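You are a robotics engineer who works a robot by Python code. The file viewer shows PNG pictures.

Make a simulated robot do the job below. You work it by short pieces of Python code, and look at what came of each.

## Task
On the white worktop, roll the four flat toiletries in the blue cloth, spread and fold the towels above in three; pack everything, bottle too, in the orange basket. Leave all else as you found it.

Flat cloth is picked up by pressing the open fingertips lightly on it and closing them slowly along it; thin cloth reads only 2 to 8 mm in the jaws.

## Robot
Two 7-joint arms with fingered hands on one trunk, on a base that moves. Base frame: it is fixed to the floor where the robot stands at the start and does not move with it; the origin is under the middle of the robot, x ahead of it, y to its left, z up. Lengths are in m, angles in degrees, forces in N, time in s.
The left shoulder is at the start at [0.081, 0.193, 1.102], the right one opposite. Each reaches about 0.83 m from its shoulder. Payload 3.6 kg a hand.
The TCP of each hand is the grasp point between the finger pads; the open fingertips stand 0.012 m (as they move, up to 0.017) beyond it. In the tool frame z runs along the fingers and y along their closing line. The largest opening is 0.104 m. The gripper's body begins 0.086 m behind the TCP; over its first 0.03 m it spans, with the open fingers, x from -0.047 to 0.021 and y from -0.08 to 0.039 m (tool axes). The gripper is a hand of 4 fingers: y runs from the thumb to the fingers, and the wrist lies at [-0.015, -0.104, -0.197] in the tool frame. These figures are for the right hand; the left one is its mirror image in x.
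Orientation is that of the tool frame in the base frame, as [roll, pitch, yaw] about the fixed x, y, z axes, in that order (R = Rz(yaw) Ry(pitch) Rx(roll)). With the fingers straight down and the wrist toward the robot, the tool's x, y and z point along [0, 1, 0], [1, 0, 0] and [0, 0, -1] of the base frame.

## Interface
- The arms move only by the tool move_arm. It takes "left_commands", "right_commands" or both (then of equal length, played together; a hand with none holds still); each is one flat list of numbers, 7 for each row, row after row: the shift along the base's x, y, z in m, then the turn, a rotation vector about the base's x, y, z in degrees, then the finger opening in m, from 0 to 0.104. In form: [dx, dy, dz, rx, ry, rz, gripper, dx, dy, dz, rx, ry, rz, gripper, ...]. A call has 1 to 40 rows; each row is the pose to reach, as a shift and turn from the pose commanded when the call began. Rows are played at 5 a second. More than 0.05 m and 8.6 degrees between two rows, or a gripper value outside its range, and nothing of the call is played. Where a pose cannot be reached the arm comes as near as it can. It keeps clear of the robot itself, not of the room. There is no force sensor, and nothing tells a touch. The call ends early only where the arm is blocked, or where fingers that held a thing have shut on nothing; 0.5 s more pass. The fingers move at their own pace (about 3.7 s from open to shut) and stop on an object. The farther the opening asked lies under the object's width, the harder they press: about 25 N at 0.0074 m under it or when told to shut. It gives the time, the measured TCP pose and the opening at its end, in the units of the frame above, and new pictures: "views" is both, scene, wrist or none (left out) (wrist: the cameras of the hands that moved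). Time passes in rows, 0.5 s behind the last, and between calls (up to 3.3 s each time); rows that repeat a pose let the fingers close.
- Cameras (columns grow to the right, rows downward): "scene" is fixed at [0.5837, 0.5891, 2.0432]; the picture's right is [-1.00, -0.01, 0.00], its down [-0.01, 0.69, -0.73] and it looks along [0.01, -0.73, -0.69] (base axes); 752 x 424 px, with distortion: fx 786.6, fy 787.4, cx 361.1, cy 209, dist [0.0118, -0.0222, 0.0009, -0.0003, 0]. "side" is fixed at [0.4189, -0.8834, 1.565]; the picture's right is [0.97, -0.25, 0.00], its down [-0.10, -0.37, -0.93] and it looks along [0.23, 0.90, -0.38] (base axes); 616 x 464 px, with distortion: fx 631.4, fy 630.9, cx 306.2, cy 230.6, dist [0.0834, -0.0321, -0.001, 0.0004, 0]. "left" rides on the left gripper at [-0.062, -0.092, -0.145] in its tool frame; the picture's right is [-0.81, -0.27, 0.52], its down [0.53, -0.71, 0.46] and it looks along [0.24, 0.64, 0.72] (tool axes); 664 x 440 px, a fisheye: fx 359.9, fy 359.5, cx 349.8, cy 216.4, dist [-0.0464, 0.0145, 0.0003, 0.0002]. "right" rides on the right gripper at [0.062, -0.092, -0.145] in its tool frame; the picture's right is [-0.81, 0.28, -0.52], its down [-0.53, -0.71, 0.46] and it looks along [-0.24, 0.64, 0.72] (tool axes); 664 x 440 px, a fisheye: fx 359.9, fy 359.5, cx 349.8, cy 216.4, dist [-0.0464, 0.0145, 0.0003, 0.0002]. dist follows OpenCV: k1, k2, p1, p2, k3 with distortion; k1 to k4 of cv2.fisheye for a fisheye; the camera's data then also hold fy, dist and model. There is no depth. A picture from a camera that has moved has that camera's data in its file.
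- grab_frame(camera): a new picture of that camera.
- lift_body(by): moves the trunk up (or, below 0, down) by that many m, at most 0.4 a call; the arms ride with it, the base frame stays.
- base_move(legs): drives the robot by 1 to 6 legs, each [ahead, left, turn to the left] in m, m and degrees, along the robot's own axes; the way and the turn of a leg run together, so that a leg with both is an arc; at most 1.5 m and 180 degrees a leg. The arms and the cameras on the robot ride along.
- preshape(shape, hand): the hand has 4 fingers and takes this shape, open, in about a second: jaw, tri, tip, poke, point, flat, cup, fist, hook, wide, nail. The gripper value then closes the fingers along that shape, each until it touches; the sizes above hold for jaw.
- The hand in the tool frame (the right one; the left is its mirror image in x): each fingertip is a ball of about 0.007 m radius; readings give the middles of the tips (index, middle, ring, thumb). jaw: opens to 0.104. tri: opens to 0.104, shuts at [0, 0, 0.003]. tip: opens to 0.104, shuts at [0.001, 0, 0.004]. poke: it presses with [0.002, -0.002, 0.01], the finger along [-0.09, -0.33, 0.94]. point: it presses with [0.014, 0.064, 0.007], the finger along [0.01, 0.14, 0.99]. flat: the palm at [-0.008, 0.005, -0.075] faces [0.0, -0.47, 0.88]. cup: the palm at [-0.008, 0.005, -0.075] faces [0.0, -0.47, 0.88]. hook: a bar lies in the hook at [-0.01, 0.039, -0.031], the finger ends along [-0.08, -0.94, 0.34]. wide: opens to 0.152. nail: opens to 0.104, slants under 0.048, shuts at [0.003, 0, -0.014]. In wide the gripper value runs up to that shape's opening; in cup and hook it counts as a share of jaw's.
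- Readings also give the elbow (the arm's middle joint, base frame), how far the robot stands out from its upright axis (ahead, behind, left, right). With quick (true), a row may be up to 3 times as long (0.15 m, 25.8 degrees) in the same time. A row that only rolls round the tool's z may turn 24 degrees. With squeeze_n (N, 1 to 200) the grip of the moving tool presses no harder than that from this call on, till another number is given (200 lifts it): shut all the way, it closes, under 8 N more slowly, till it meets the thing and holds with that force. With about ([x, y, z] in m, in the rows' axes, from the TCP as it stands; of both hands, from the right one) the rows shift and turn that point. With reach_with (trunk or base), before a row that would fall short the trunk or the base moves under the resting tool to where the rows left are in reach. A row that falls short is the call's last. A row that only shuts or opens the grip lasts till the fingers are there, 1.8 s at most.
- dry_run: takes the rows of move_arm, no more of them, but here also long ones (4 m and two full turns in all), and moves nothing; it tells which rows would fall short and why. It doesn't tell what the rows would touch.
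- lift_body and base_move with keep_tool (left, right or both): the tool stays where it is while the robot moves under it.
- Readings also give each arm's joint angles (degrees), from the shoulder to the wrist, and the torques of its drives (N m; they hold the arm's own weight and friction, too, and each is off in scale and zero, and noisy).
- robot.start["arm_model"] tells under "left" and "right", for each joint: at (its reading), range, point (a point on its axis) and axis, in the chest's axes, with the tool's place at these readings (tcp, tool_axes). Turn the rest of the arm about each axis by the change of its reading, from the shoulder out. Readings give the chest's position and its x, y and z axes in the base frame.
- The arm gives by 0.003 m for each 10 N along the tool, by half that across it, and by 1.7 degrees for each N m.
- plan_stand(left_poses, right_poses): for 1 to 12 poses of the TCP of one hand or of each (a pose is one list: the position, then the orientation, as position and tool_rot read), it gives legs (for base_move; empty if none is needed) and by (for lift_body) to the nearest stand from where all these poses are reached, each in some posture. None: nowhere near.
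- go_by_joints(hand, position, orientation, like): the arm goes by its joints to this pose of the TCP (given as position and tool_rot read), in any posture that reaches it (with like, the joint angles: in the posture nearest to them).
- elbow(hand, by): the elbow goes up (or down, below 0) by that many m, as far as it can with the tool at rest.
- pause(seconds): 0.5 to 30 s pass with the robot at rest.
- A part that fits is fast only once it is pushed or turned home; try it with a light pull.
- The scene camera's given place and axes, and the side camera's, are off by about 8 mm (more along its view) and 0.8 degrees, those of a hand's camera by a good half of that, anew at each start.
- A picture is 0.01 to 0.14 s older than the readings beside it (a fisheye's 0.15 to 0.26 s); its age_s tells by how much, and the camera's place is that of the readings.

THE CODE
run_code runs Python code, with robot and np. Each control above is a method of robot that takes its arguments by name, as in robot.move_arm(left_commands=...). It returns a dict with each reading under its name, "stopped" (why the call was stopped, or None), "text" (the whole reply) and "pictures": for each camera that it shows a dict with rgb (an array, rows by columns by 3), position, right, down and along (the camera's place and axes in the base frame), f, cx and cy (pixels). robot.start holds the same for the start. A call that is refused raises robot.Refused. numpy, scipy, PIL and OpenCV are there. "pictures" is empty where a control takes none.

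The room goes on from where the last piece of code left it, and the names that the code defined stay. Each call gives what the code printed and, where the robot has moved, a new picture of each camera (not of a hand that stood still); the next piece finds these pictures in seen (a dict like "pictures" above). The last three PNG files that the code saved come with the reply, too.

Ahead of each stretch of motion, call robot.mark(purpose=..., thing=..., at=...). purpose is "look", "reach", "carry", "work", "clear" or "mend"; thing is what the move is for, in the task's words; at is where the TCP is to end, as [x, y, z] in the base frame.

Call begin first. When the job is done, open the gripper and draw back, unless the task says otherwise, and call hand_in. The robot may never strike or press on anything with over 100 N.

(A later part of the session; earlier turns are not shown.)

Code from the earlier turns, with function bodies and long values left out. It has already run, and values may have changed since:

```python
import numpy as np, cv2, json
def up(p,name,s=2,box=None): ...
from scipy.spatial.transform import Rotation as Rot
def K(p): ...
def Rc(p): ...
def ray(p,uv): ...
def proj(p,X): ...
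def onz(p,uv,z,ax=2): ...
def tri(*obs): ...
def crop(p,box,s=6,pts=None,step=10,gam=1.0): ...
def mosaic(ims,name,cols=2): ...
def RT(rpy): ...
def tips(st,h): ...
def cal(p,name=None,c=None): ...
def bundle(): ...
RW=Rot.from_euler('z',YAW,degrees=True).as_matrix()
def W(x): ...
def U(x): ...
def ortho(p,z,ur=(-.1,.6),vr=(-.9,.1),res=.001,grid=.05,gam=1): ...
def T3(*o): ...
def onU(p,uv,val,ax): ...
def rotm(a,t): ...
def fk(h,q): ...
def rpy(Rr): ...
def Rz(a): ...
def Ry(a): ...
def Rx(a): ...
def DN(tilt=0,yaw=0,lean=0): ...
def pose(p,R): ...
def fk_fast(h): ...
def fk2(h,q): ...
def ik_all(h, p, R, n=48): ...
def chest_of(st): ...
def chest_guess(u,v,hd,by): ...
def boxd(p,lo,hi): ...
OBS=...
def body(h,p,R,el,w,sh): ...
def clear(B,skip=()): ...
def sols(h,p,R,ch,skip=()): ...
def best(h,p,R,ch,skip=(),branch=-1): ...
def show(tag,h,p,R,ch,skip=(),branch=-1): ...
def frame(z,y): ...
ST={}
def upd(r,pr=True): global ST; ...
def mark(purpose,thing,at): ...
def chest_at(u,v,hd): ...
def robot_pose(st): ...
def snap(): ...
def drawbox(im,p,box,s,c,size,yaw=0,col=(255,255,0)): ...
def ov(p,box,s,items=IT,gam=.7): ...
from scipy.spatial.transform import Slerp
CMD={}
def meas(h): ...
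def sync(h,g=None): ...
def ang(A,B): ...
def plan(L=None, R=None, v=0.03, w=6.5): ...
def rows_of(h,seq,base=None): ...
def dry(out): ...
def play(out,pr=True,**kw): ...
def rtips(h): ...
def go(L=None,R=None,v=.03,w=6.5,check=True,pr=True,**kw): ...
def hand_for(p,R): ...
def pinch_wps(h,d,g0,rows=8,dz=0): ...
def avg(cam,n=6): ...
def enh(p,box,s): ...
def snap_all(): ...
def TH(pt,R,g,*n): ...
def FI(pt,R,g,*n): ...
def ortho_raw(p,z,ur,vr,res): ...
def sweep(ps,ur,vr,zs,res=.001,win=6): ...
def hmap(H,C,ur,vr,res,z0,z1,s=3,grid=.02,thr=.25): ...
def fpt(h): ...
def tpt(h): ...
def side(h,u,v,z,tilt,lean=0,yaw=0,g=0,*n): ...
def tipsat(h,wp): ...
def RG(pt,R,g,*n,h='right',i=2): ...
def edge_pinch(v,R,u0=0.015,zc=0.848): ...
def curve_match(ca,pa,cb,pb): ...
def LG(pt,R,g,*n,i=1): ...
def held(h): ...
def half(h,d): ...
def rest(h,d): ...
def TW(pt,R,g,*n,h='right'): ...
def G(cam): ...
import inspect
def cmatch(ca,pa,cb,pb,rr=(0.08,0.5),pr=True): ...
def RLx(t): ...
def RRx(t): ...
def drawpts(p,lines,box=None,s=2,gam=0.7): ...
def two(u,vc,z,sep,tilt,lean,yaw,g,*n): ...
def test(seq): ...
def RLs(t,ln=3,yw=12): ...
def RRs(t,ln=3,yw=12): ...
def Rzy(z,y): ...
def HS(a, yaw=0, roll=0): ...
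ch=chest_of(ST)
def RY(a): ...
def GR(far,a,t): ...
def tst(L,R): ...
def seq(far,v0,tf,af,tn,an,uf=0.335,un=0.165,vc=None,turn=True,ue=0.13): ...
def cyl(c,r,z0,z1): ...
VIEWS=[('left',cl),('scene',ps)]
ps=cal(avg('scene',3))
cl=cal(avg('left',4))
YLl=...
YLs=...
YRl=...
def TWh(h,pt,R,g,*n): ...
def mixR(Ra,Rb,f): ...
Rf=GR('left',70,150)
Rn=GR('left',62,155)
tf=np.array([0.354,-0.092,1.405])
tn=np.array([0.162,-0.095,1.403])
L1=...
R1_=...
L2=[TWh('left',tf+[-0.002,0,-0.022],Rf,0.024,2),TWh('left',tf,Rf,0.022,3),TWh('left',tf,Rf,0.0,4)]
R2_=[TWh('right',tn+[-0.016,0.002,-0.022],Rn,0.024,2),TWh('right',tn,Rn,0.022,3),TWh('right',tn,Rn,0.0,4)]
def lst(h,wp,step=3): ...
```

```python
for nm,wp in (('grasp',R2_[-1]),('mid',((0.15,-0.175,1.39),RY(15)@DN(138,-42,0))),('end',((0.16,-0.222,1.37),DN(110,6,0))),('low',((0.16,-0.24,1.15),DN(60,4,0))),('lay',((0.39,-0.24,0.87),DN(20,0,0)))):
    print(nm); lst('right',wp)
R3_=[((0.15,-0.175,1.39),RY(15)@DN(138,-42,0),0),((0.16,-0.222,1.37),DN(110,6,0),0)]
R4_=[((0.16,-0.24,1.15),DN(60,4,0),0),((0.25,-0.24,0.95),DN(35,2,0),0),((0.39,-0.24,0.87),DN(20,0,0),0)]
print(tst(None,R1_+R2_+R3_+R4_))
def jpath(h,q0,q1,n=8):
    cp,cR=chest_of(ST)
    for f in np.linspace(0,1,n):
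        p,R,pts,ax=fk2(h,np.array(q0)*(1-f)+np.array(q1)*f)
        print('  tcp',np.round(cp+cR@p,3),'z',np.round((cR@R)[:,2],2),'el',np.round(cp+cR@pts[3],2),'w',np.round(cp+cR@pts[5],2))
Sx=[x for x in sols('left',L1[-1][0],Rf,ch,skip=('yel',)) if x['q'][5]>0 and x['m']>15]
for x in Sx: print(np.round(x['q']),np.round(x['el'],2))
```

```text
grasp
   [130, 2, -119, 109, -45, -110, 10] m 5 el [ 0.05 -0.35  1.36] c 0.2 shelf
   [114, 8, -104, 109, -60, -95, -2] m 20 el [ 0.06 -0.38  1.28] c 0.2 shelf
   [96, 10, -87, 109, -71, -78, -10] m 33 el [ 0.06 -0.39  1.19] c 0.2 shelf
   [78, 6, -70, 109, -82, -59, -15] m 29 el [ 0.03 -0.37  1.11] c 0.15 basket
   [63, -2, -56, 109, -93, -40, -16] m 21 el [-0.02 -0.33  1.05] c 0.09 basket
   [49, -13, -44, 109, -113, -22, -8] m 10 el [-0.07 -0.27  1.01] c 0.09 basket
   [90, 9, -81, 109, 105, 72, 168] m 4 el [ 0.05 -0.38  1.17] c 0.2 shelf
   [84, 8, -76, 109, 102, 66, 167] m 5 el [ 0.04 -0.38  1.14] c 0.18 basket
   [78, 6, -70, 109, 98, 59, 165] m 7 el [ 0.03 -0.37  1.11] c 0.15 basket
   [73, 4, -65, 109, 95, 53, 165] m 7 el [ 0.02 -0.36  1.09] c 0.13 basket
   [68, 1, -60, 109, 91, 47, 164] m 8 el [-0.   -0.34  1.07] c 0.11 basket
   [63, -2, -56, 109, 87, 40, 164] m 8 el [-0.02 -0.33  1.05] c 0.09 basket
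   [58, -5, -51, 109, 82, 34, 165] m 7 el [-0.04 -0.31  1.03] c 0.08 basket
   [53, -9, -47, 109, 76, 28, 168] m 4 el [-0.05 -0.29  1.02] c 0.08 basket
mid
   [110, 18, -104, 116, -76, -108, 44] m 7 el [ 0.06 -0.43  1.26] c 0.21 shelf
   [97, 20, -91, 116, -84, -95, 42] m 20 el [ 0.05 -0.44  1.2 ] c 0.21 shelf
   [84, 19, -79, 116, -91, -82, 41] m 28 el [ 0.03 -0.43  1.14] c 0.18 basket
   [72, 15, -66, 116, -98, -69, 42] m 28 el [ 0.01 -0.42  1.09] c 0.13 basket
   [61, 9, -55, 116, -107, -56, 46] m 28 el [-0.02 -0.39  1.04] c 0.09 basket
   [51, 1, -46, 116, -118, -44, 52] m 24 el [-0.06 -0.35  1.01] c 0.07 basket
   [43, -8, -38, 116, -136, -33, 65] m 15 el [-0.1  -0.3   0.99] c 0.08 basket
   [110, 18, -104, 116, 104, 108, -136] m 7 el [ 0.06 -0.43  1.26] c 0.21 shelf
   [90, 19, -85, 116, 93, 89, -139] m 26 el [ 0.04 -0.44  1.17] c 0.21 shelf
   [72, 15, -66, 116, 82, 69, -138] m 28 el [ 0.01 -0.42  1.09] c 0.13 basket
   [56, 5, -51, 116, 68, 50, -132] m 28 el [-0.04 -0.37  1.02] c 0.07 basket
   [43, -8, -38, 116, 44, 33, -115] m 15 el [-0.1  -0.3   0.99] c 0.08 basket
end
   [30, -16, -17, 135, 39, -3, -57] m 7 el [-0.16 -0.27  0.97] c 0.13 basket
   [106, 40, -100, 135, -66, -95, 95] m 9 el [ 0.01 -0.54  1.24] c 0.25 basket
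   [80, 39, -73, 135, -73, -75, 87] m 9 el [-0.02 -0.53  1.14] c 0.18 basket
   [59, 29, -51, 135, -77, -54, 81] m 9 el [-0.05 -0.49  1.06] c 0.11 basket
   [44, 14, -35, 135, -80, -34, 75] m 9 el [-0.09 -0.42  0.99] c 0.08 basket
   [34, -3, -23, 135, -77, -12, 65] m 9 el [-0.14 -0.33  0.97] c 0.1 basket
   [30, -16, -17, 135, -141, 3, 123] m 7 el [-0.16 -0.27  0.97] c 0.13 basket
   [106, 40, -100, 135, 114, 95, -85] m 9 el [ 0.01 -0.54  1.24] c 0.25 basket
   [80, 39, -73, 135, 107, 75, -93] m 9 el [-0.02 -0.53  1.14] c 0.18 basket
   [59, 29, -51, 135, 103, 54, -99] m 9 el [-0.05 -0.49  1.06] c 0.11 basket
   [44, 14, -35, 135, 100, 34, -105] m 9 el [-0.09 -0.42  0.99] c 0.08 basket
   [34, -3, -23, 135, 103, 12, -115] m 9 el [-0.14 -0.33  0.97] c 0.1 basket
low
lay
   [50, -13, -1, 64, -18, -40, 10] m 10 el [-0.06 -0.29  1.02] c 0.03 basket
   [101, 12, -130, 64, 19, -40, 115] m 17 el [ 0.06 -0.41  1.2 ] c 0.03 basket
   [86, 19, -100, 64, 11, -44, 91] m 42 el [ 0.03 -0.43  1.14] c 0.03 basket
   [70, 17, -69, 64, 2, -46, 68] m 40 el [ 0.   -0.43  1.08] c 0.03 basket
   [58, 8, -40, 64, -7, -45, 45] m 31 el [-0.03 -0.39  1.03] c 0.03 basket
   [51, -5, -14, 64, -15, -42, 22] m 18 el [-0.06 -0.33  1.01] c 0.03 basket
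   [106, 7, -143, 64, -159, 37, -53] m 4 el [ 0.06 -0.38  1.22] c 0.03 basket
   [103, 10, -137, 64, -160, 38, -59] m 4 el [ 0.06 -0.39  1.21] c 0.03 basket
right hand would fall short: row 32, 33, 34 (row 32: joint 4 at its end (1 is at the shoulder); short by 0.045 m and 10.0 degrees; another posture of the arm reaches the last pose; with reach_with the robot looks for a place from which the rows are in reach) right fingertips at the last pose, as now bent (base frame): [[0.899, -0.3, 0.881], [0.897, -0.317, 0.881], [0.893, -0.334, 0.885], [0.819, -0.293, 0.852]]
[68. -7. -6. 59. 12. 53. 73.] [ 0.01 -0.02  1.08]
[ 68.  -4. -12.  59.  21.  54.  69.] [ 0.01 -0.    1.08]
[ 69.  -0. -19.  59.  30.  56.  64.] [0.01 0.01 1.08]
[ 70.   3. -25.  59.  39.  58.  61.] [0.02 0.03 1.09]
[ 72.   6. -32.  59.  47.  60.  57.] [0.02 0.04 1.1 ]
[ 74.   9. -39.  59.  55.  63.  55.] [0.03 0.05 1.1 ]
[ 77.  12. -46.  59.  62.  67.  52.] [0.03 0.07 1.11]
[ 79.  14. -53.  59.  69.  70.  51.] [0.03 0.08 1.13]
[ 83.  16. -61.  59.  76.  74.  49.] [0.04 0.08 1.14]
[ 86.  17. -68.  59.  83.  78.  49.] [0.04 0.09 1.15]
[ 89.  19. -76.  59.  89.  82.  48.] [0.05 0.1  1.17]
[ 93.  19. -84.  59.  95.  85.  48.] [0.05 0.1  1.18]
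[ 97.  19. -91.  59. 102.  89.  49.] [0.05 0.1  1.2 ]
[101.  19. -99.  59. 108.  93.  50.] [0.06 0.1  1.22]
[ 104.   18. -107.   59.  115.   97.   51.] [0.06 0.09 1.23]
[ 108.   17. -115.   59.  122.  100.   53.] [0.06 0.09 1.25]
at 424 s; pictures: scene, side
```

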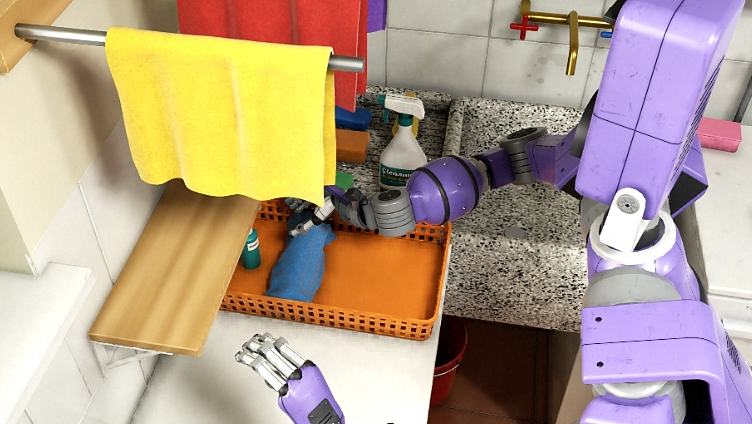

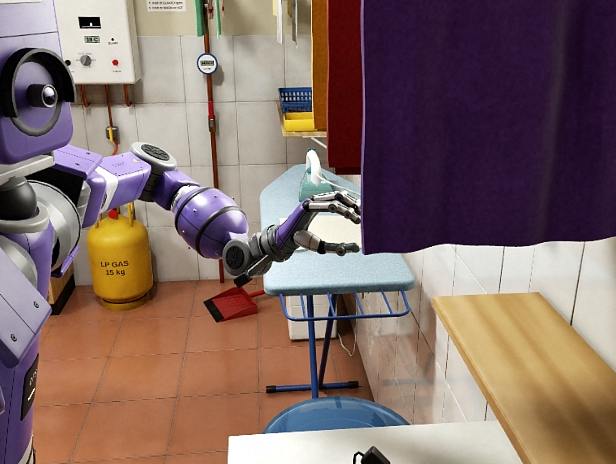

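```python
print(OBS)
pre=TWh('left',tf+[-0.03,0.005,-0.075],Rf,0.024)
Sx=[x for x in sols('left',pre[0],Rf,ch,skip=('yel',)) if x['q'][5]>0 and x['m']>15]
for k in (2,5):
    q1=Sx[k]['q']; print(np.round(q1),np.round(pre[0],3)); jpath('left',ST['left_joint angles'],q1,9)
```

```text
{'shelf': ([0.327, -0.6, 1.094], [0.5, -0.036, 1.11]), 'table': ([0, -0.58, 0.81], [0.5, 0, 0.84]), 'basket': ([0.01, -0.57, 0.84], [0.455, -0.3, 0.905]), 'wall': ([0.495, -2, 0], [1, 2, 3]), 'sink': ([-0.5, -1.1, 0.6], [0.5, -0.55, 0.87]), 'yel': ([0.13, -0.115, 1.385], [0.375, -0.07, 1.6]), 'red': ([0.13, -0.305, 1.385], [0.375, -0.265, 1.6]), 'pur': ([0.13, -0.495, 1.385], [0.375, -0.455, 1.6]), 'bottle': ([0.346, -0.274, 1.11], [0.386, -0.234, 1.222])}
[ 63.   1. -19.  66.  31.  56.  63.] [ 0.327 -0.068  1.337]
  tcp [0.211 0.02  1.2  ] z [ 0.86 -0.5  -0.09] el [-0.15  0.32  1.22] w [0.04 0.14 1.11]
  tcp [ 0.276 -0.009  1.175] z [ 0.85 -0.45 -0.27] el [-0.11  0.3   1.2 ] w [0.09 0.11 1.13]
  tcp [ 0.317 -0.053  1.159] z [ 0.78 -0.48 -0.41] el [-0.07  0.27  1.18] w [0.13 0.07 1.14]
  tcp [ 0.334 -0.109  1.159] z [ 0.65 -0.59 -0.48] el [-0.04  0.24  1.16] w [0.17 0.04 1.16]
  tcp [ 0.331 -0.165  1.184] z [ 0.49 -0.76 -0.43] el [-0.02  0.2   1.13] w [0.2  0.01 1.17]
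  tcp [ 0.319 -0.201  1.235] z [ 0.34 -0.91 -0.23] el [-0.    0.16  1.11] w [ 0.22 -0.01  1.18]
  tcp [ 0.309 -0.199  1.297] z [ 0.22 -0.97  0.1 ] el [0.   0.12 1.09] w [ 0.24 -0.02  1.18]
  tcp [ 0.311 -0.151  1.343] z [ 0.2  -0.84  0.5 ] el [0.   0.07 1.07] w [ 0.26 -0.04  1.16]
  tcp [ 0.326 -0.068  1.338] z [ 0.3  -0.5   0.81] el [-0.01  0.02  1.06] w [ 0.26 -0.06  1.12]
[ 69.  12. -39.  66.  55.  64.  52.] [ 0.327 -0.068  1.337]
  tcp [0.211 0.02  1.2  ] z [ 0.86 -0.5  -0.09] el [-0.15  0.32  1.22] w [0.04 0.14 1.11]
  tcp [0.276 0.003 1.152] z [ 0.84 -0.42 -0.34] el [-0.11  0.31  1.21] w [0.08 0.11 1.12]
  tcp [ 0.311 -0.035  1.114] z [ 0.73 -0.44 -0.53] el [-0.08  0.28  1.19] w [0.12 0.09 1.13]
  tcp [ 0.32  -0.092  1.101] z [ 0.55 -0.57 -0.61] el [-0.05  0.26  1.17] w [0.16 0.06 1.14]
  tcp [ 0.31  -0.154  1.123] z [ 0.37 -0.75 -0.55] el [-0.03  0.22  1.15] w [0.19 0.03 1.15]
  tcp [ 0.295 -0.198  1.182] z [ 0.21 -0.92 -0.32] el [-0.01  0.19  1.13] w [0.22 0.01 1.15]
  tcp [ 0.289 -0.201  1.26 ] z [ 0.12 -0.99  0.05] el [0.   0.15 1.11] w [ 0.24 -0.01  1.15]
  tcp [ 0.3   -0.154  1.325] z [ 0.15 -0.86  0.48] el [0.01 0.11 1.09] w [ 0.25 -0.04  1.14]
  tcp [ 0.326 -0.068  1.338] z [ 0.3  -0.5   0.81] el [0.01 0.07 1.08] w [ 0.26 -0.06  1.12]
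at 424 s; pictures: none, as the robot has not moved
```

```python
OBS['bottle']=([0.37,-0.46,0.84],[0.41,-0.42,0.957])
Rpre=RY(22)@DN(145,-70,0)
for pp in ((0.27,-0.045,1.325),(0.29,-0.05,1.33)):
    Sx=[x for x in sols('left',pp,Rpre,ch,skip=('yel',)) if x['q'][5]>0 and x['m']>15]
    for k in (0,2):
        q1=Sx[k]['q']; print(np.round(q1),pp); jpath('left',ST['left_joint angles'],q1,8)
```

```text
[46. -5. -2. 92.  1. 39. 64.] (0.27, -0.045, 1.325)
  tcp [0.211 0.02  1.2  ] z [ 0.86 -0.5  -0.09] el [-0.15  0.32  1.22] w [0.04 0.14 1.11]
  tcp [ 0.26  -0.041  1.193] z [ 0.84 -0.5  -0.21] el [-0.1   0.3   1.19] w [0.08 0.08 1.13]
  tcp [ 0.285 -0.108  1.198] z [ 0.77 -0.57 -0.29] el [-0.06  0.26  1.16] w [0.12 0.03 1.15]
  tcp [ 0.288 -0.167  1.219] z [ 0.67 -0.69 -0.29] el [-0.04  0.22  1.12] w [ 0.14 -0.01  1.18]
  tcp [ 0.279 -0.203  1.259] z [ 0.55 -0.82 -0.18] el [-0.03  0.17  1.08] w [ 0.16 -0.03  1.19]
  tcp [ 0.269 -0.198  1.308] z [ 0.45 -0.89  0.06] el [-0.03  0.11  1.05] w [ 0.17 -0.03  1.19]
  tcp [ 0.267 -0.142  1.341] z [ 0.42 -0.82  0.39] el [-0.05  0.06  1.02] w [ 0.19 -0.02  1.17]
  tcp [ 0.27  -0.045  1.326] z [ 0.49 -0.54  0.69] el [-0.07 -0.    1.  ] w [ 0.19 -0.01  1.12]
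[ 48.   6. -13.  92.  24.  41.  48.] (0.27, -0.045, 1.325)
  tcp [0.211 0.02  1.2  ] z [ 0.86 -0.5  -0.09] el [-0.15  0.32  1.22] w [0.04 0.14 1.11]
  tcp [ 0.264 -0.026  1.175] z [ 0.85 -0.46 -0.27] el [-0.11  0.3   1.2 ] w [0.08 0.09 1.13]
  tcp [ 0.289 -0.086  1.16 ] z [ 0.76 -0.51 -0.39] el [-0.07  0.27  1.16] w [0.11 0.05 1.14]
  tcp [ 0.289 -0.15   1.167] z [ 0.64 -0.64 -0.43] el [-0.05  0.23  1.13] w [0.14 0.01 1.16]
  tcp [ 0.274 -0.197  1.205] z [ 0.5  -0.81 -0.32] el [-0.04  0.19  1.09] w [ 0.15 -0.01  1.17]
  tcp [ 0.26  -0.203  1.265] z [ 0.4  -0.92 -0.04] el [-0.04  0.15  1.06] w [ 0.17 -0.02  1.17]
  tcp [ 0.259 -0.152  1.319] z [ 0.39 -0.86  0.34] el [-0.05  0.1   1.03] w [ 0.18 -0.02  1.15]
  tcp [ 0.27  -0.045  1.326] z [ 0.49 -0.54  0.69] el [-0.07  0.05  1.  ] w [ 0.19 -0.01  1.12]
[50. -5. -2. 86.  0. 40. 64.] (0.29, -0.05, 1.33)
  tcp [0.211 0.02  1.2  ] z [ 0.86 -0.5  -0.09] el [-0.15  0.32  1.22] w [0.04 0.14 1.11]
  tcp [ 0.265 -0.038  1.196] z [ 0.85 -0.49 -0.21] el [-0.1  0.3  1.2] w [0.09 0.09 1.13]
  tcp [ 0.294 -0.102  1.203] z [ 0.79 -0.55 -0.28] el [-0.06  0.26  1.16] w [0.12 0.04 1.16]
  tcp [ 0.302 -0.16   1.226] z [ 0.69 -0.67 -0.29] el [-0.03  0.21  1.13] w [ 0.15 -0.    1.18]
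  tcp [ 0.296 -0.196  1.266] z [ 0.57 -0.8  -0.19] el [-0.02  0.16  1.09] w [ 0.17 -0.02  1.2 ]
  tcp [ 0.287 -0.193  1.315] z [ 0.47 -0.88  0.05] el [-0.02  0.11  1.06] w [ 0.19 -0.03  1.2 ]
  tcp [ 0.286 -0.142  1.347] z [ 0.43 -0.82  0.38] el [-0.03  0.05  1.03] w [ 0.21 -0.02  1.18]
  tcp [ 0.29  -0.05   1.331] z [ 0.49 -0.54  0.69] el [-0.06 -0.    1.01] w [ 0.21 -0.02  1.12]
[ 51.   5. -13.  86.  23.  43.  49.] (0.29, -0.05, 1.33)
  tcp [0.211 0.02  1.2  ] z [ 0.86 -0.5  -0.09] el [-0.15  0.32  1.22] w [0.04 0.14 1.11]
  tcp [ 0.268 -0.023  1.178] z [ 0.85 -0.45 -0.26] el [-0.11  0.3   1.2 ] w [0.08 0.09 1.13]
  tcp [ 0.298 -0.081  1.165] z [ 0.78 -0.5  -0.39] el [-0.07  0.27  1.17] w [0.12 0.05 1.15]
  tcp [ 0.303 -0.144  1.174] z [ 0.65 -0.63 -0.42] el [-0.04  0.23  1.13] w [0.15 0.02 1.16]
  tcp [ 0.292 -0.191  1.212] z [ 0.52 -0.79 -0.32] el [-0.03  0.19  1.1 ] w [ 0.17 -0.01  1.17]
  tcp [ 0.279 -0.2    1.271] z [ 0.41 -0.91 -0.05] el [-0.03  0.14  1.07] w [ 0.19 -0.02  1.18]
  tcp [ 0.278 -0.152  1.325] z [ 0.39 -0.85  0.34] el [-0.03  0.09  1.04] w [ 0.2  -0.02  1.16]
  tcp [ 0.29  -0.05   1.331] z [ 0.49 -0.54  0.69] el [-0.05  0.04  1.02] w [ 0.21 -0.02  1.12]
at 424 s; pictures: none, as the robot has not moved
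```

```python
def gbj(h,p,R,like=None):
    kw={} if like is None else {'like':[float(x) for x in like]}
    r=robot.go_by_joints(hand=h,position=[float(x) for x in W(np.array(p,float))],orientation=rpy(R),**kw)
    upd(r); CMD[h]=[np.array(p,float),R,CMD[h][2]]
    return r
mark('reach','yellow towel',L2[-1][0])
gbj('left',(0.27,-0.045,1.31),Rpre,[45,0,-7,92,12,42,56])
L1=[None,((0.30,-0.06,1.33),mixR(Rpre,Rf,0.5),0.026),TWh('left',tf+[-0.008,0,-0.05],Rf,0.024)]
L3=[((0.295,-0.035,1.39),RY(12)@DN(135,-50,0),0),((0.17,-0.02,1.37),DN(110,-6,0),0)]
R3_=[((0.15,-0.175,1.39),RY(15)@DN(138,-42,0),0),((0.17,-0.222,1.37),DN(110,6,0),0)]
L4=[((0.24,-0.04,1.24),DN(75,-4,0),0),((0.25,-0.04,1.0),DN(45,-2,0),0),((0.39,-0.04,0.87),DN(20,0,0),0)]
R4_=[((0.24,-0.245,1.24),DN(75,4,0),0),((0.25,-0.245,1.0),DN(45,2,0),0),((0.39,-0.245,0.87),DN(20,0,0),0)]
print(tst(L1+L2,R1_+R2_)); print(tst(L1+L2+L3,R1_+R2_+R3_)); print(tst(L1+L2+L3+L4,R1_+R2_+R3_+R4_))
```

```text
left [ 0.2699 -0.0454  1.3099] z [ 0.49 -0.54  0.68] y [-0.04  0.77  0.64] open 0.0357 q [101, 37, -109, 91, -77, -101, -161] el [0.02 0.19 1.22]
right [ 0.3002 -0.4548  0.9746] z [ 0.82  0.27 -0.5 ] y [ 0.31 -0.95 -0.  ] open 0.0713 q [47, 51, -48, 108, -10, -68, 151] el [-0.13 -0.59  1.08]
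every row is in reach 
left hand would fall short: row 39, 40 (row 39: joint 5, 7 at its end (1 is at the shoulder); short by 0.027 m and 10.0 degrees; another posture of the arm reaches the last pose; with reach_with the robot looks for a place from which the rows are in reach) 
left hand would fall short: row 29, 30, 31, 32, 33, 34, 35, 36, 37, 38, 39, 40 (row 29: joint 5, 7 at its end (1 is at the shoulder); short by 0.011 m and 3.0 degrees; another posture of the arm reaches the last pose; with reach_with the robot looks for a place from which the rows are in reach)
at 430 s; pictures: scene, left, side
```

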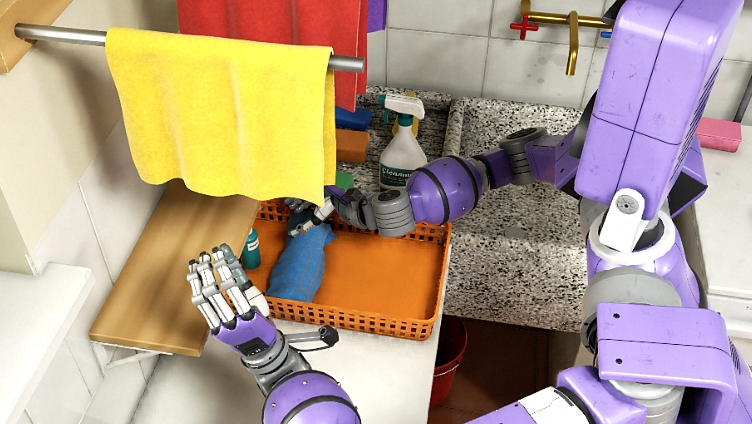

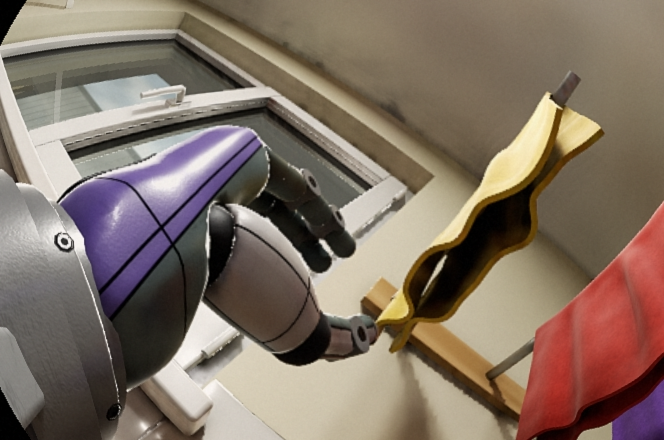

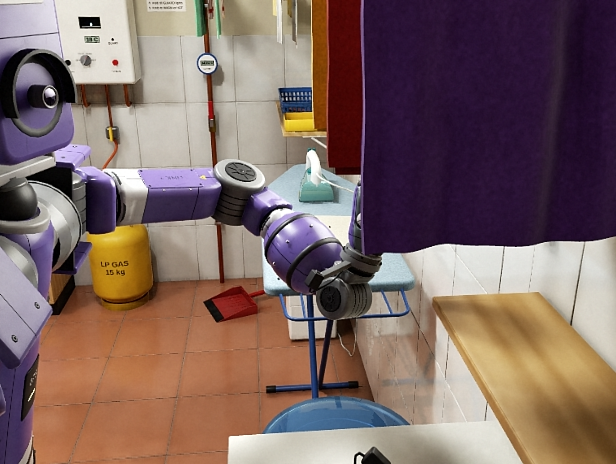

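```python
print(ST['text'][:300]); print([k for k in ST if k not in robot.start])
cl=cal(avg('left',2)); VIEWS.append(('left',cl))
def jdev(h,q0,q1,n=21):
    cp,cR=chest_of(ST); Pp=np.array([cp+cR@fk2(h,np.array(q0)*(1-f)+np.array(q1)*f)[0] for f in np.linspace(0,1,n)])
    a,b=Pp[0],Pp[-1]; d=b-a; t=np.clip((Pp-a)@d/max(d@d,1e-9),0,1); dev=np.linalg.norm(Pp-(a+t[:,None]*d),axis=1).max()
    return dev,min(a[2],b[2])-Pp[:,2].min(),Pp[:,2].max(),Pp[:,0].max(),Pp[:,2].min()
q0=np.array(ST['left_joint angles'])
print(jdev('left',[88,77,-98,123,-89,-55,157],[45,0,-7,92,12,42,56]),jdev('left',[88,77,-98,123,-89,-55,157],q0))
res=[]
for pp in ((0.27,-0.045,1.31),(0.27,-0.045,1.27),(0.27,-0.08,1.25)):
    for tt,yy in ((145,-70),(125,-60),(110,-50)):
        Rx_=RY(22)@DN(tt,yy,0)
        for x in sols('left',pp,Rx_,ch,skip=('yel',)):
            q=x['q']
            if q[5]>0 and x['m']>15 and 0<q[4]+q[6]<200:
                res.append((jdev('left',q0,q),pp,tt,yy,np.round(q)))
res.sort(key=lambda r:r[0][0])
for r_ in res[:14]: print(np.round(r_[0],3),r_[1:])
```

```text
time: 429.5
left_position: [0.7725, -0.0872, 1.3099]
left_tool_rot: [43.0, 20.8, 11.7]
left_opening: 0.0357
left_shape: jaw
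left_fingertips: [[-0.0058, 0.0238, 0.0037], [0.0113, 0.0243, 0.0034], [0.0278, 0.0244, 0.0008], [0.0001, -0.0243, 0.003]]
left_joint angles: [101.4, 37.0, -108.9, 90.7, -77.0,
[]
left 2.7988773274917853
(np.float64(0.1879239093671198), np.float64(0.025558941676626645), np.float64(1.3258604371099558), np.float64(0.28659247313236036), np.float64(1.170724410603883)) (np.float64(0.0825469510109254), np.float64(0.0), np.float64(1.310158084403609), np.float64(0.26978476174885235), np.float64(1.1962833522805096))
[0.078 0.    1.345 0.334 1.309] ((0.27, -0.045, 1.31), 110, -50, array([ 44.,  20.,  -4., 112., -73.,  13., 134.]))
[0.085 0.018 1.324 0.352 1.291] ((0.27, -0.045, 1.31), 110, -50, array([ 44.,  26.,  -9., 112., -52.,   7., 118.]))
[0.091 0.    1.364 0.324 1.309] ((0.27, -0.045, 1.31), 110, -50, array([ 43.,  14.,   0., 112., -81.,  19., 139.]))
[0.091 0.008 1.31  0.352 1.241] ((0.27, -0.08, 1.25), 110, -50, array([ 38.,  14.,  -8., 109., -46.,  15.,  99.]))
[0.094 0.    1.331 0.345 1.269] ((0.27, -0.045, 1.27), 110, -50, array([ 39.,  13.,   0., 110., -63.,  21., 119.]))
[0.095 0.    1.32  0.341 1.249] ((0.27, -0.08, 1.25), 110, -50, array([ 37.,   9.,  -3., 109., -62.,  20., 111.]))
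[0.096 0.008 1.315 0.357 1.261] ((0.27, -0.045, 1.27), 110, -50, array([ 39.,  19.,  -5., 110., -49.,  15., 108.]))
[0.099 0.    1.35  0.335 1.269] ((0.27, -0.045, 1.27), 110, -50, array([ 39.,   7.,   5., 110., -73.,  27., 125.]))
[0.109 0.049 1.31  0.366 1.2  ] ((0.27, -0.08, 1.25), 110, -50, array([ 39.,  20., -13., 109., -20.,  12.,  76.]))
[0.109 0.    1.337 0.331 1.249] ((0.27, -0.08, 1.25), 110, -50, array([ 37.,   3.,   2., 109., -72.,  26., 118.]))
[0.111 0.    1.384 0.315 1.309] ((0.27, -0.045, 1.31), 110, -50, array([ 44.,   8.,   5., 112., -87.,  26., 141.]))
[0.114 0.049 1.31  0.37  1.22 ] ((0.27, -0.045, 1.27), 110, -50, array([ 40.,  25., -10., 110., -23.,  12.,  86.]))
[0.116 0.    1.372 0.326 1.269] ((0.27, -0.045, 1.27), 110, -50, array([ 40.,   1.,   9., 110., -80.,  33., 128.]))
[0.127 0.    1.358 0.323 1.249] ((0.27, -0.08, 1.25), 110, -50, array([ 38.,  -3.,   6., 109., -79.,  32., 121.]))
at 430 s; pictures: none, as the robot has not moved
```

```python
def GF(far,a,t,yw): return RY(90-a)@DN(t,yw if far=='right' else -yw,0)
for h,tp in (('left',(0.354,-0.092,1.405)),('right',(0.35,-0.285,1.405)),('right',(0.35,-0.477,1.405))):
    print(h,tp)
    for t in (100,115,130,150):
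        s=''
        for a,yw in ((90,90),(70,90),(90,60),(70,70),(70,50),(50,90)):
            Rx_=GF(h,a,t,yw); wp=TWh(h,tp,Rx_,0.0)
            Sx=[x for x in sols(h,wp[0],Rx_,ch,skip=('yel','red','pur')) if x['q'][5]<0 and x['q'][6]>0 and x['q'][4]<60 and x['q'][0]>0]
            if Sx:
                b=max(Sx,key=lambda x:x['m']); s+=' | a%d y%d m%d %s'%(a,yw,b['m'],np.round(b['q'][[2,4,5,6]]).astype(int).tolist())
            else: s+=' | a%d y%d -'%(a,yw)
        print('  t',t,s)
```

```text
left (0.354, -0.092, 1.405)
  t 100  | a90 y90 - | a70 y90 - | a90 y60 - | a70 y70 - | a70 y50 m52 [-36, 59, -3, 23] | a50 y90 -
  t 115  | a90 y90 - | a70 y90 - | a90 y60 - | a70 y70 - | a70 y50 - | a50 y90 -
  t 130  | a90 y90 - | a70 y90 - | a90 y60 - | a70 y70 - | a70 y50 - | a50 y90 -
  t 150  | a90 y90 - | a70 y90 - | a90 y60 - | a70 y70 - | a70 y50 - | a50 y90 -
right (0.35, -0.285, 1.405)
  t 100  | a90 y90 - | a70 y90 - | a90 y60 - | a70 y70 - | a70 y50 - | a50 y90 -
  t 115  | a90 y90 - | a70 y90 - | a90 y60 - | a70 y70 - | a70 y50 - | a50 y90 -
  t 130  | a90 y90 - | a70 y90 - | a90 y60 - | a70 y70 - | a70 y50 - | a50 y90 -
  t 150  | a90 y90 - | a70 y90 - | a90 y60 - | a70 y70 - | a70 y50 - | a50 y90 -
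right (0.35, -0.477, 1.405)
  t 100  | a90 y90 - | a70 y90 - | a90 y60 - | a70 y70 - | a70 y50 - | a50 y90 -
  t 115  | a90 y90 - | a70 y90 - | a90 y60 - | a70 y70 - | a70 y50 - | a50 y90 -
  t 130  | a90 y90 - | a70 y90 - | a90 y60 - | a70 y70 - | a70 y50 - | a50 y90 -
  t 150  | a90 y90 - | a70 y90 - | a90 y60 - | a70 y70 - | a70 y50 - | a50 y90 -
at 430 s; pictures: none, as the robot has not moved
```

```python
from scipy.interpolate import PchipInterpolator as PCH
def jrows(h,qs,g,maxa=7.8,maxd=0.04):
    cp,cR=chest_of(ST); qs=np.array(qs,float)
    tt=np.r_[0,np.cumsum(np.abs(np.diff(qs,axis=0)).max(1))]; ss=np.linspace(0,tt[-1],600); Q=PCH(tt,qs)(ss)
    PR=[(cp+cR@p,cR@R) for p,R,_,_ in (fk2(h,q) for q in Q)]
    dp=np.array(CMD[h][0])-PR[0][0]; dR=Rot.from_matrix(CMD[h][1]@PR[0][1].T).as_rotvec()
    PR=[(p+dp*(1-f),Rot.from_rotvec(dR*(1-f)).as_matrix()@R) for (p,R),f in zip(PR,np.linspace(0,1,600))]
    out=[]; last=PR[0]
    for i in range(1,600):
        if i==599 or np.linalg.norm(PR[i+1][0]-last[0])>maxd or ang(PR[i+1][1],last[1])>maxa:
            out.append((PR[i][0],PR[i][1],g)); last=PR[i]
    return out
def plan_from(h,start,wps,**kw):
    sv=CMD[h]; CMD[h]=list(start)
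    try: return (plan(wps,None,**kw) if h=='left' else plan(None,wps,**kw))[h]
    finally: CMD[h]=sv
def dry1(h,rows):
    return dry({h:rows}).split('fingertips')[0].replace('\n',' ')[:260]
pre=TWh('left',tf+[-0.008,0,-0.05],Rf,0.024)
q1=np.array([70,3,-25,59,39,58,61.])
cands={'direct':[q0,q1],
 'a':[q0,[44,26,-9,112,-52,7,118],q1],
 'b':[q0,[55,20,-30,100,-20,-25,20],[50,10,-15,95,10,15,55],q1],
 'c':[q0,[70,30,-60,100,-10,-40,-20],[60,20,-40,92,40,0,40],q1],
 'd':[q0,[85,35,-85,100,0,-45,-40],[80,30,-75,95,70,-5,10],[78,20,-60,75,70,45,35],q1],
 'e':[q0,[60,15,-30,100,-60,-40,-20],[48,8,-10,100,0,-10,60],[52,5,-12,88,15,25,58],q1]}
ROWS={}
for k,qs in cands.items():
    rows=jrows('left',qs,0.024); Pp=np.array([r_[0] for r_ in rows])
    rest=plan_from('left',rows[-1],[pre]+L2+L3,v=0.047,w=8)
    ROWS[k]=rows
    print(k,len(rows),'box',np.round(Pp.min(0),2),np.round(Pp.max(0),2),dry1('left',rows+rest))
```

```text
direct 53 box [ 0.29 -0.24  1.21] [ 0.46 -0.05  1.36] left hand would fall short: row 14 (row 14: the arm is stretched; short by 0.013 m and 253.0 degrees; another posture of the arm reaches the last pose; with reach_with the robot looks for a place from which the rows are in reach) left 
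a 57 box [ 0.24 -0.1   1.27] [0.35 0.1  1.36] left hand would fall short: row 14, 15, 16, 17, 18, 19, 20, 21, 39, 40 (row 14: joint 5, 7 at its end (1 is at the shoulder); short by 0.003 m and 107.0 degrees; another posture of the arm reaches the last pose; with reach_with the robot looks for a place from
b 53 box [ 0.25 -0.11  1.17] [0.39 0.02 1.36] left hand would fall short: row 14, 15, 16, 17, 18, 19, 20, 21, 39, 40 (row 14: the arm is stretched; short by 0.016 m and 218.0 degrees; another posture of the arm reaches the last pose; with reach_with the robot looks for a place from which the rows are in r
c 56 box [ 0.27 -0.23  1.09] [ 0.38 -0.04  1.36] left hand would fall short: row 13, 14, 15, 16, 17, 18, 19, 39, 40 (row 13: the arm is stretched; short by 0.017 m and 228.0 degrees; another posture of the arm reaches the last pose; with reach_with the robot looks for a place from which the rows are in reach
d 57 box [ 0.25 -0.29  0.99] [ 0.38 -0.05  1.36] left hand would fall short: row 14 (row 14: the arm is stretched; short by 0.021 m and 240.0 degrees; another posture of the arm reaches the last pose; with reach_with the robot looks for a place from which the rows are in reach) left 
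e 54 box [ 0.27 -0.09  1.21] [0.4  0.01 1.37] left hand would fall short: row 14, 15, 16, 17, 18, 19, 20, 21, 22, 39, 40 (row 14: joint 5, 7 at its end (1 is at the shoulder); short by 0.006 m and 106.0 degrees; another posture of the arm reaches the last pose; with reach_with the robot looks for a place
at 430 s; pictures: scene, side
```

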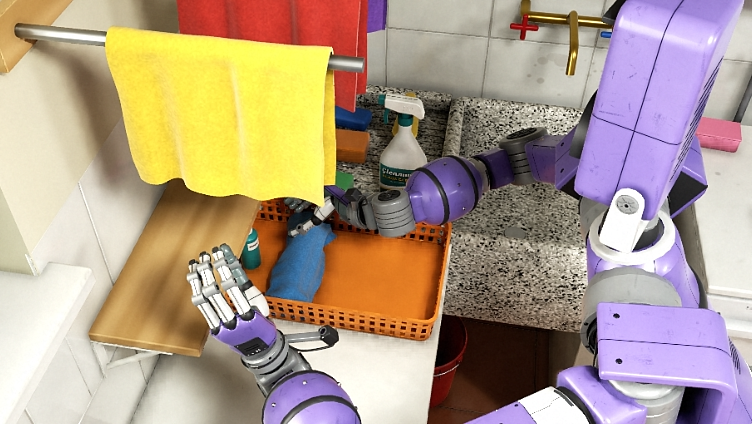

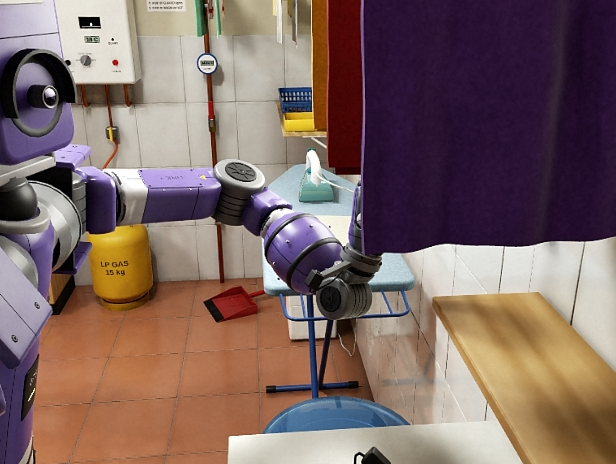

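```python
rows=ROWS['e']; angs=[ang(r_[1],CMD['left'][1]) for r_ in rows]
print(np.round(angs)); k=int(np.argmax(np.array(angs)>165)); first=rows[:k]
print(k,np.round(first[-1][0],3),np.round(first[-1][1],2)); print(dry1('left',first))
for r_ in first[::3]:
    Sx=sols('left',r_[0],r_[1],ch); b=min(Sx,key=lambda x:abs(x['q'][2]+80)); print(np.round(r_[0],2),round(b['c'],3),b['k'],end=' | ')
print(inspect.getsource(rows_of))
```

```text
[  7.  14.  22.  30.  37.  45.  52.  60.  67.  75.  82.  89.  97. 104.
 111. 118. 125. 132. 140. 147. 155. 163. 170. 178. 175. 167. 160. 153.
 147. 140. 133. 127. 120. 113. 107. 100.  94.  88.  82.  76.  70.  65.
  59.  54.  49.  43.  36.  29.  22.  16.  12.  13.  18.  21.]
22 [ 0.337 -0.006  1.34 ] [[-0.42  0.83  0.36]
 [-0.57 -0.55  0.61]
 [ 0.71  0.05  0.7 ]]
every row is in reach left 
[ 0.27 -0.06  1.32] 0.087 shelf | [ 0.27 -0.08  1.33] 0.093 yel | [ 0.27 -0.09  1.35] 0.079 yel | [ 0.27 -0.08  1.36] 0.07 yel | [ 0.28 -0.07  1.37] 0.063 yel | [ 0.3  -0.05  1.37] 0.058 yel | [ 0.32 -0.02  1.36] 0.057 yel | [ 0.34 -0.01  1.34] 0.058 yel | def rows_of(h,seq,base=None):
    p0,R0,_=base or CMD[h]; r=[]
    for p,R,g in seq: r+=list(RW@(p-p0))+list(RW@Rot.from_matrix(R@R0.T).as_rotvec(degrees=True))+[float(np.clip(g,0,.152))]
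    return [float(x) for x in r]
at 430 s; pictures: scene, side
```

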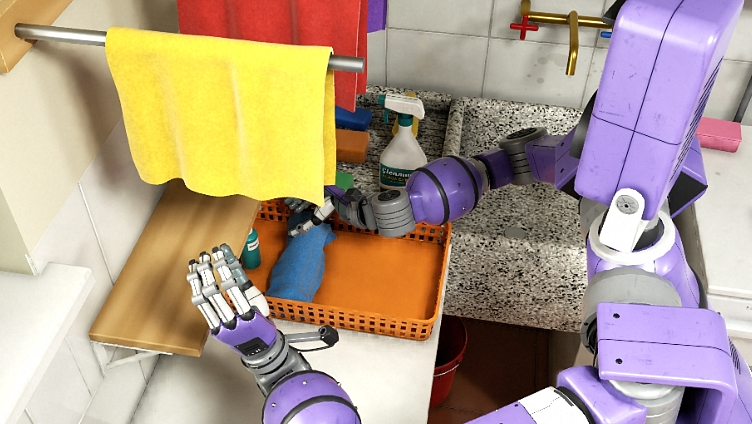

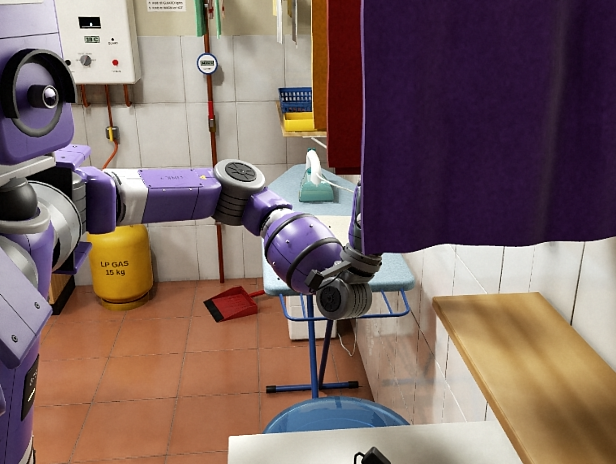

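```python
def rows_of(h,seq,base=None):
    p0,R0_,_=base or CMD[h]; r=[]; prev=np.zeros(3)
    for p,R,g in seq:
        rv=Rot.from_matrix(R@R0_.T).as_rotvec(degrees=True); n=np.linalg.norm(rv)
        if n>1e-6:
            alt=rv*(n-360)/n
            if np.linalg.norm(alt-prev)<np.linalg.norm(rv-prev): rv=alt
        prev=rv
        r+=list(RW@(p-p0))+list(RW@rv)+[float(np.clip(g,0,.152))]
    return [float(x) for x in r]
cp,cR=chest_of(ST)
for qm in ([70,40,-70,110,-60,-45,-20],[60,35,-50,112,-55,-35,-20],[55,30,-35,110,-45,-28,-25],[50,25,-25,108,-40,-22,-20]):
    rows=jrows('left',[q0,qm],0.024); Pp=np.array([r_[0] for r_ in rows]); p,R,pts,ax=fk2('left',np.array(qm,float))
    print(qm,len(rows),round(ang(rows[-1][1],CMD['left'][1])),'end',np.round(Pp[-1],2),'el',np.round(cp+cR@pts[3],2),'w',np.round(cp+cR@pts[5],2),'box',np.round(Pp.min(0),2),np.round(Pp.max(0),2),dry1('left',rows))
    full=jrows('left',[q0,qm,[48,10,-12,100,0,-8,55],[52,5,-12,88,18,28,58]],0.024); Pp=np.array([r_[0] for r_ in full])
    print('    full',len(full),np.round(Pp[-1],2),'box',np.round(Pp.min(0),2),np.round(Pp.max(0),2),dry1('left',full[:int(len(full)*0.8)]))
```

```text
[70, 40, -70, 110, -60, -45, -20] 24 177 end [ 0.31 -0.09  1.21] el [-0.04  0.2   1.11] w [ 0.11 -0.04  1.11] box [ 0.27 -0.09  1.21] [ 0.31 -0.05  1.31] every row is in reach left 
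    full 53 [ 0.32 -0.07  1.32] box [ 0.24 -0.1   1.21] [ 0.37 -0.05  1.32] every row is in reach left 
[60, 35, -50, 112, -55, -35, -20] 26 171 end [ 0.31 -0.07  1.25] el [-0.05  0.19  1.07] w [ 0.12 -0.04  1.15] box [ 0.27 -0.07  1.25] [ 0.32 -0.05  1.31] every row is in reach left 
    full 52 [ 0.32 -0.07  1.32] box [ 0.25 -0.11  1.23] [ 0.36 -0.05  1.32] every row is in reach left 
[55, 30, -35, 110, -45, -28, -25] 27 164 end [ 0.34 -0.03  1.27] el [-0.06  0.17  1.05] w [ 0.14 -0.01  1.17] box [ 0.27 -0.07  1.27] [ 0.34 -0.03  1.31] every row is in reach left 
    full 52 [ 0.32 -0.07  1.32] box [ 0.27 -0.09  1.24] [ 0.36 -0.02  1.32] every row is in reach left 
[50, 25, -25, 108, -40, -22, -20] 28 152 end [0.35 0.   1.25] el [-0.07  0.15  1.03] w [0.15 0.01 1.17] box [ 0.27 -0.07  1.25] [0.35 0.   1.31] every row is in reach left 
    full 51 [ 0.32 -0.07  1.32] box [ 0.27 -0.09  1.24] [0.36 0.   1.32] every row is in reach left
at 430 s; pictures: scene, side
```

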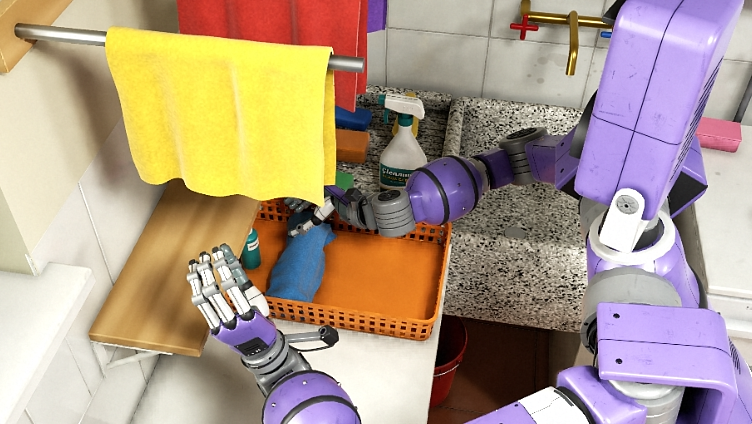

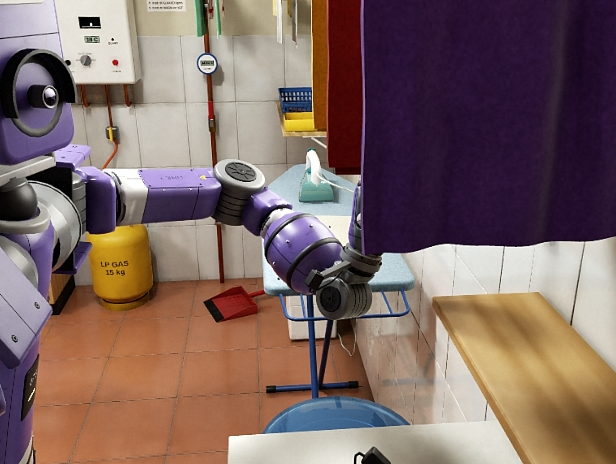

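```python
OKP=[]
for qm in ([70,40,-70,110,-60,-45,-20],[60,35,-50,112,-55,-35,-20],[55,30,-35,110,-45,-28,-25]):
  for qb in ([48,10,-12,100,0,-8,55],[52,15,-25,100,15,-14,35],[58,20,-40,98,40,-8,20]):
    full=jrows('left',[q0,qm,qb,[55,8,-20,86,30,28,48]],0.024); Pp=np.array([r_[0] for r_ in full])
    rest=plan_from('left',full[-1],[pre]+L2[:2],v=0.047,w=8)
    try: t=dry1('left',full+rest)
    except Exception as e: t=str(e)[:200]
    print(qm,qb,len(full),'box',np.round(Pp.min(0),2),np.round(Pp.max(0),2),t[:170])
    if 'every row' in t: OKP.append(full)
```

```text
[70, 40, -70, 110, -60, -45, -20] [48, 10, -12, 100, 0, -8, 55] 53 box [ 0.24 -0.1   1.21] [ 0.37 -0.05  1.32] every row is in reach left 
[70, 40, -70, 110, -60, -45, -20] [52, 15, -25, 100, 15, -14, 35] 52 box [ 0.25 -0.16  1.16] [ 0.35 -0.05  1.32] every row is in reach left 
[70, 40, -70, 110, -60, -45, -20] [58, 20, -40, 98, 40, -8, 20] 53 box [ 0.25 -0.25  1.08] [ 0.34 -0.05  1.32] every row is in reach left 
[60, 35, -50, 112, -55, -35, -20] [48, 10, -12, 100, 0, -8, 55] 52 box [ 0.25 -0.11  1.24] [ 0.36 -0.05  1.32] every row is in reach left 
[60, 35, -50, 112, -55, -35, -20] [52, 15, -25, 100, 15, -14, 35] 52 box [ 0.25 -0.16  1.18] [ 0.35 -0.05  1.32] every row is in reach left 
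[60, 35, -50, 112, -55, -35, -20] [58, 20, -40, 98, 40, -8, 20] 53 box [ 0.26 -0.24  1.14] [ 0.34 -0.05  1.32] every row is in reach left 
[55, 30, -35, 110, -45, -28, -25] [48, 10, -12, 100, 0, -8, 55] 52 box [ 0.27 -0.1   1.24] [ 0.36 -0.02  1.32] every row is in reach left 
[55, 30, -35, 110, -45, -28, -25] [52, 15, -25, 100, 15, -14, 35] 52 box [ 0.27 -0.16  1.19] [ 0.36 -0.02  1.32] every row is in reach left 
[55, 30, -35, 110, -45, -28, -25] [58, 20, -40, 98, 40, -8, 20] 53 box [ 0.27 -0.24  1.16] [0.35 0.01 1.33] every row is in reach left
at 430 s; pictures: scene, side
```

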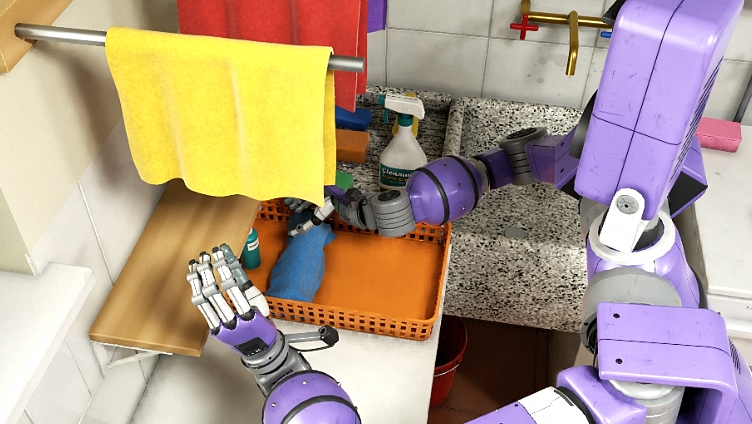

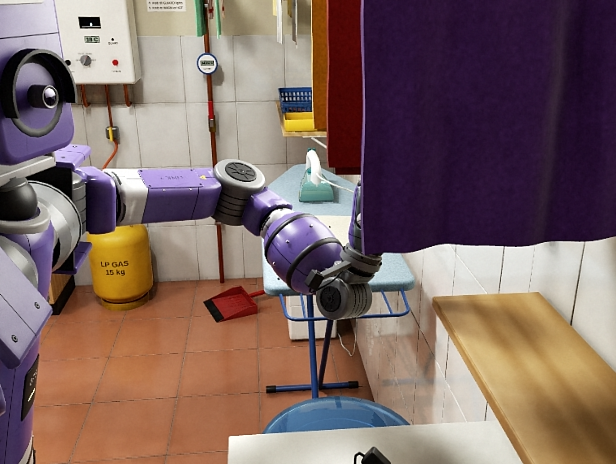

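```python
full=OKP[4]; n1=26
def retime(rows,n):
    # resample a row list to n rows (slower only)
    Pp=np.array([r_[0] for r_ in rows]); t=np.arange(len(rows)); ts=np.linspace(0,len(rows)-1,n)
    Rs=Slerp(t,Rot.from_matrix(np.array([r_[1] for r_ in rows])))(ts).as_matrix()
    return [(np.array([np.interp(x,t,Pp[:,k]) for k in range(3)]),Rs[i],float(np.interp(x,t,[r_[2] for r_ in rows]))) for i,x in enumerate(ts)]
rr=plan(None,[((0.25,-0.44,1.02),mixR(CMD['right'][1],DN(65,15,0),0.3),0.06,9),((0.21,-0.39,1.09),DN(70,12,0),0.045,17)])['right']
print(len(rr))
out={'left':full[:n1],'right':rr[:n1]}
print(dry(out)[:200])
mark('mend','yellow towel',full[-1][0])
play(out)
for qb in ([48,10,-12,100,0,-8,55],[52,15,-25,100,15,-14,35],[58,20,-40,98,40,-8,20]):
    rest=full[n1:] if qb[0]==52 else None
    if rest is None: continue
    print(dry1('left',rest+plan_from('left',rest[-1],[pre]+L2+L3,v=0.047,w=8)))
    print(dry1('left',rest+plan_from('left',rest[-1],[pre]+L2+L3+L4,v=0.047,w=8)))
```

```text
26
every row is in reach
left fingertips at the last pose, as now bent (base frame): [[0.825, -0.14, 1.248], [0.816, -0.143, 1.262], [0.804, -0.146, 1.273], [0.81, -0.093, 1.253]]
right fingertips at the
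left joints allow a turn about the tool's z of : [110.0, -160.0]
right joints allow a turn about the tool's z of : [140.0, -70.0]
left [ 0.3159 -0.0693  1.2511] z [0.75 0.31 0.58] y [ 0.39 -0.92 -0.02] open 0.0252 q [88, 44, -86, 112, -54, -56, 2] el [-0.01  0.22  1.18]
right [ 0.21   -0.3896  1.0889] z [ 0.92  0.2  -0.34] y [0.33 0.07 0.94] open 0.0455 q [42, 72, -60, 125, -73, -52, 128] el [-0.19 -0.65  1.16]
every row is in reach left 
every row is in reach left
at 435 s; pictures: scene, right, left, side
```

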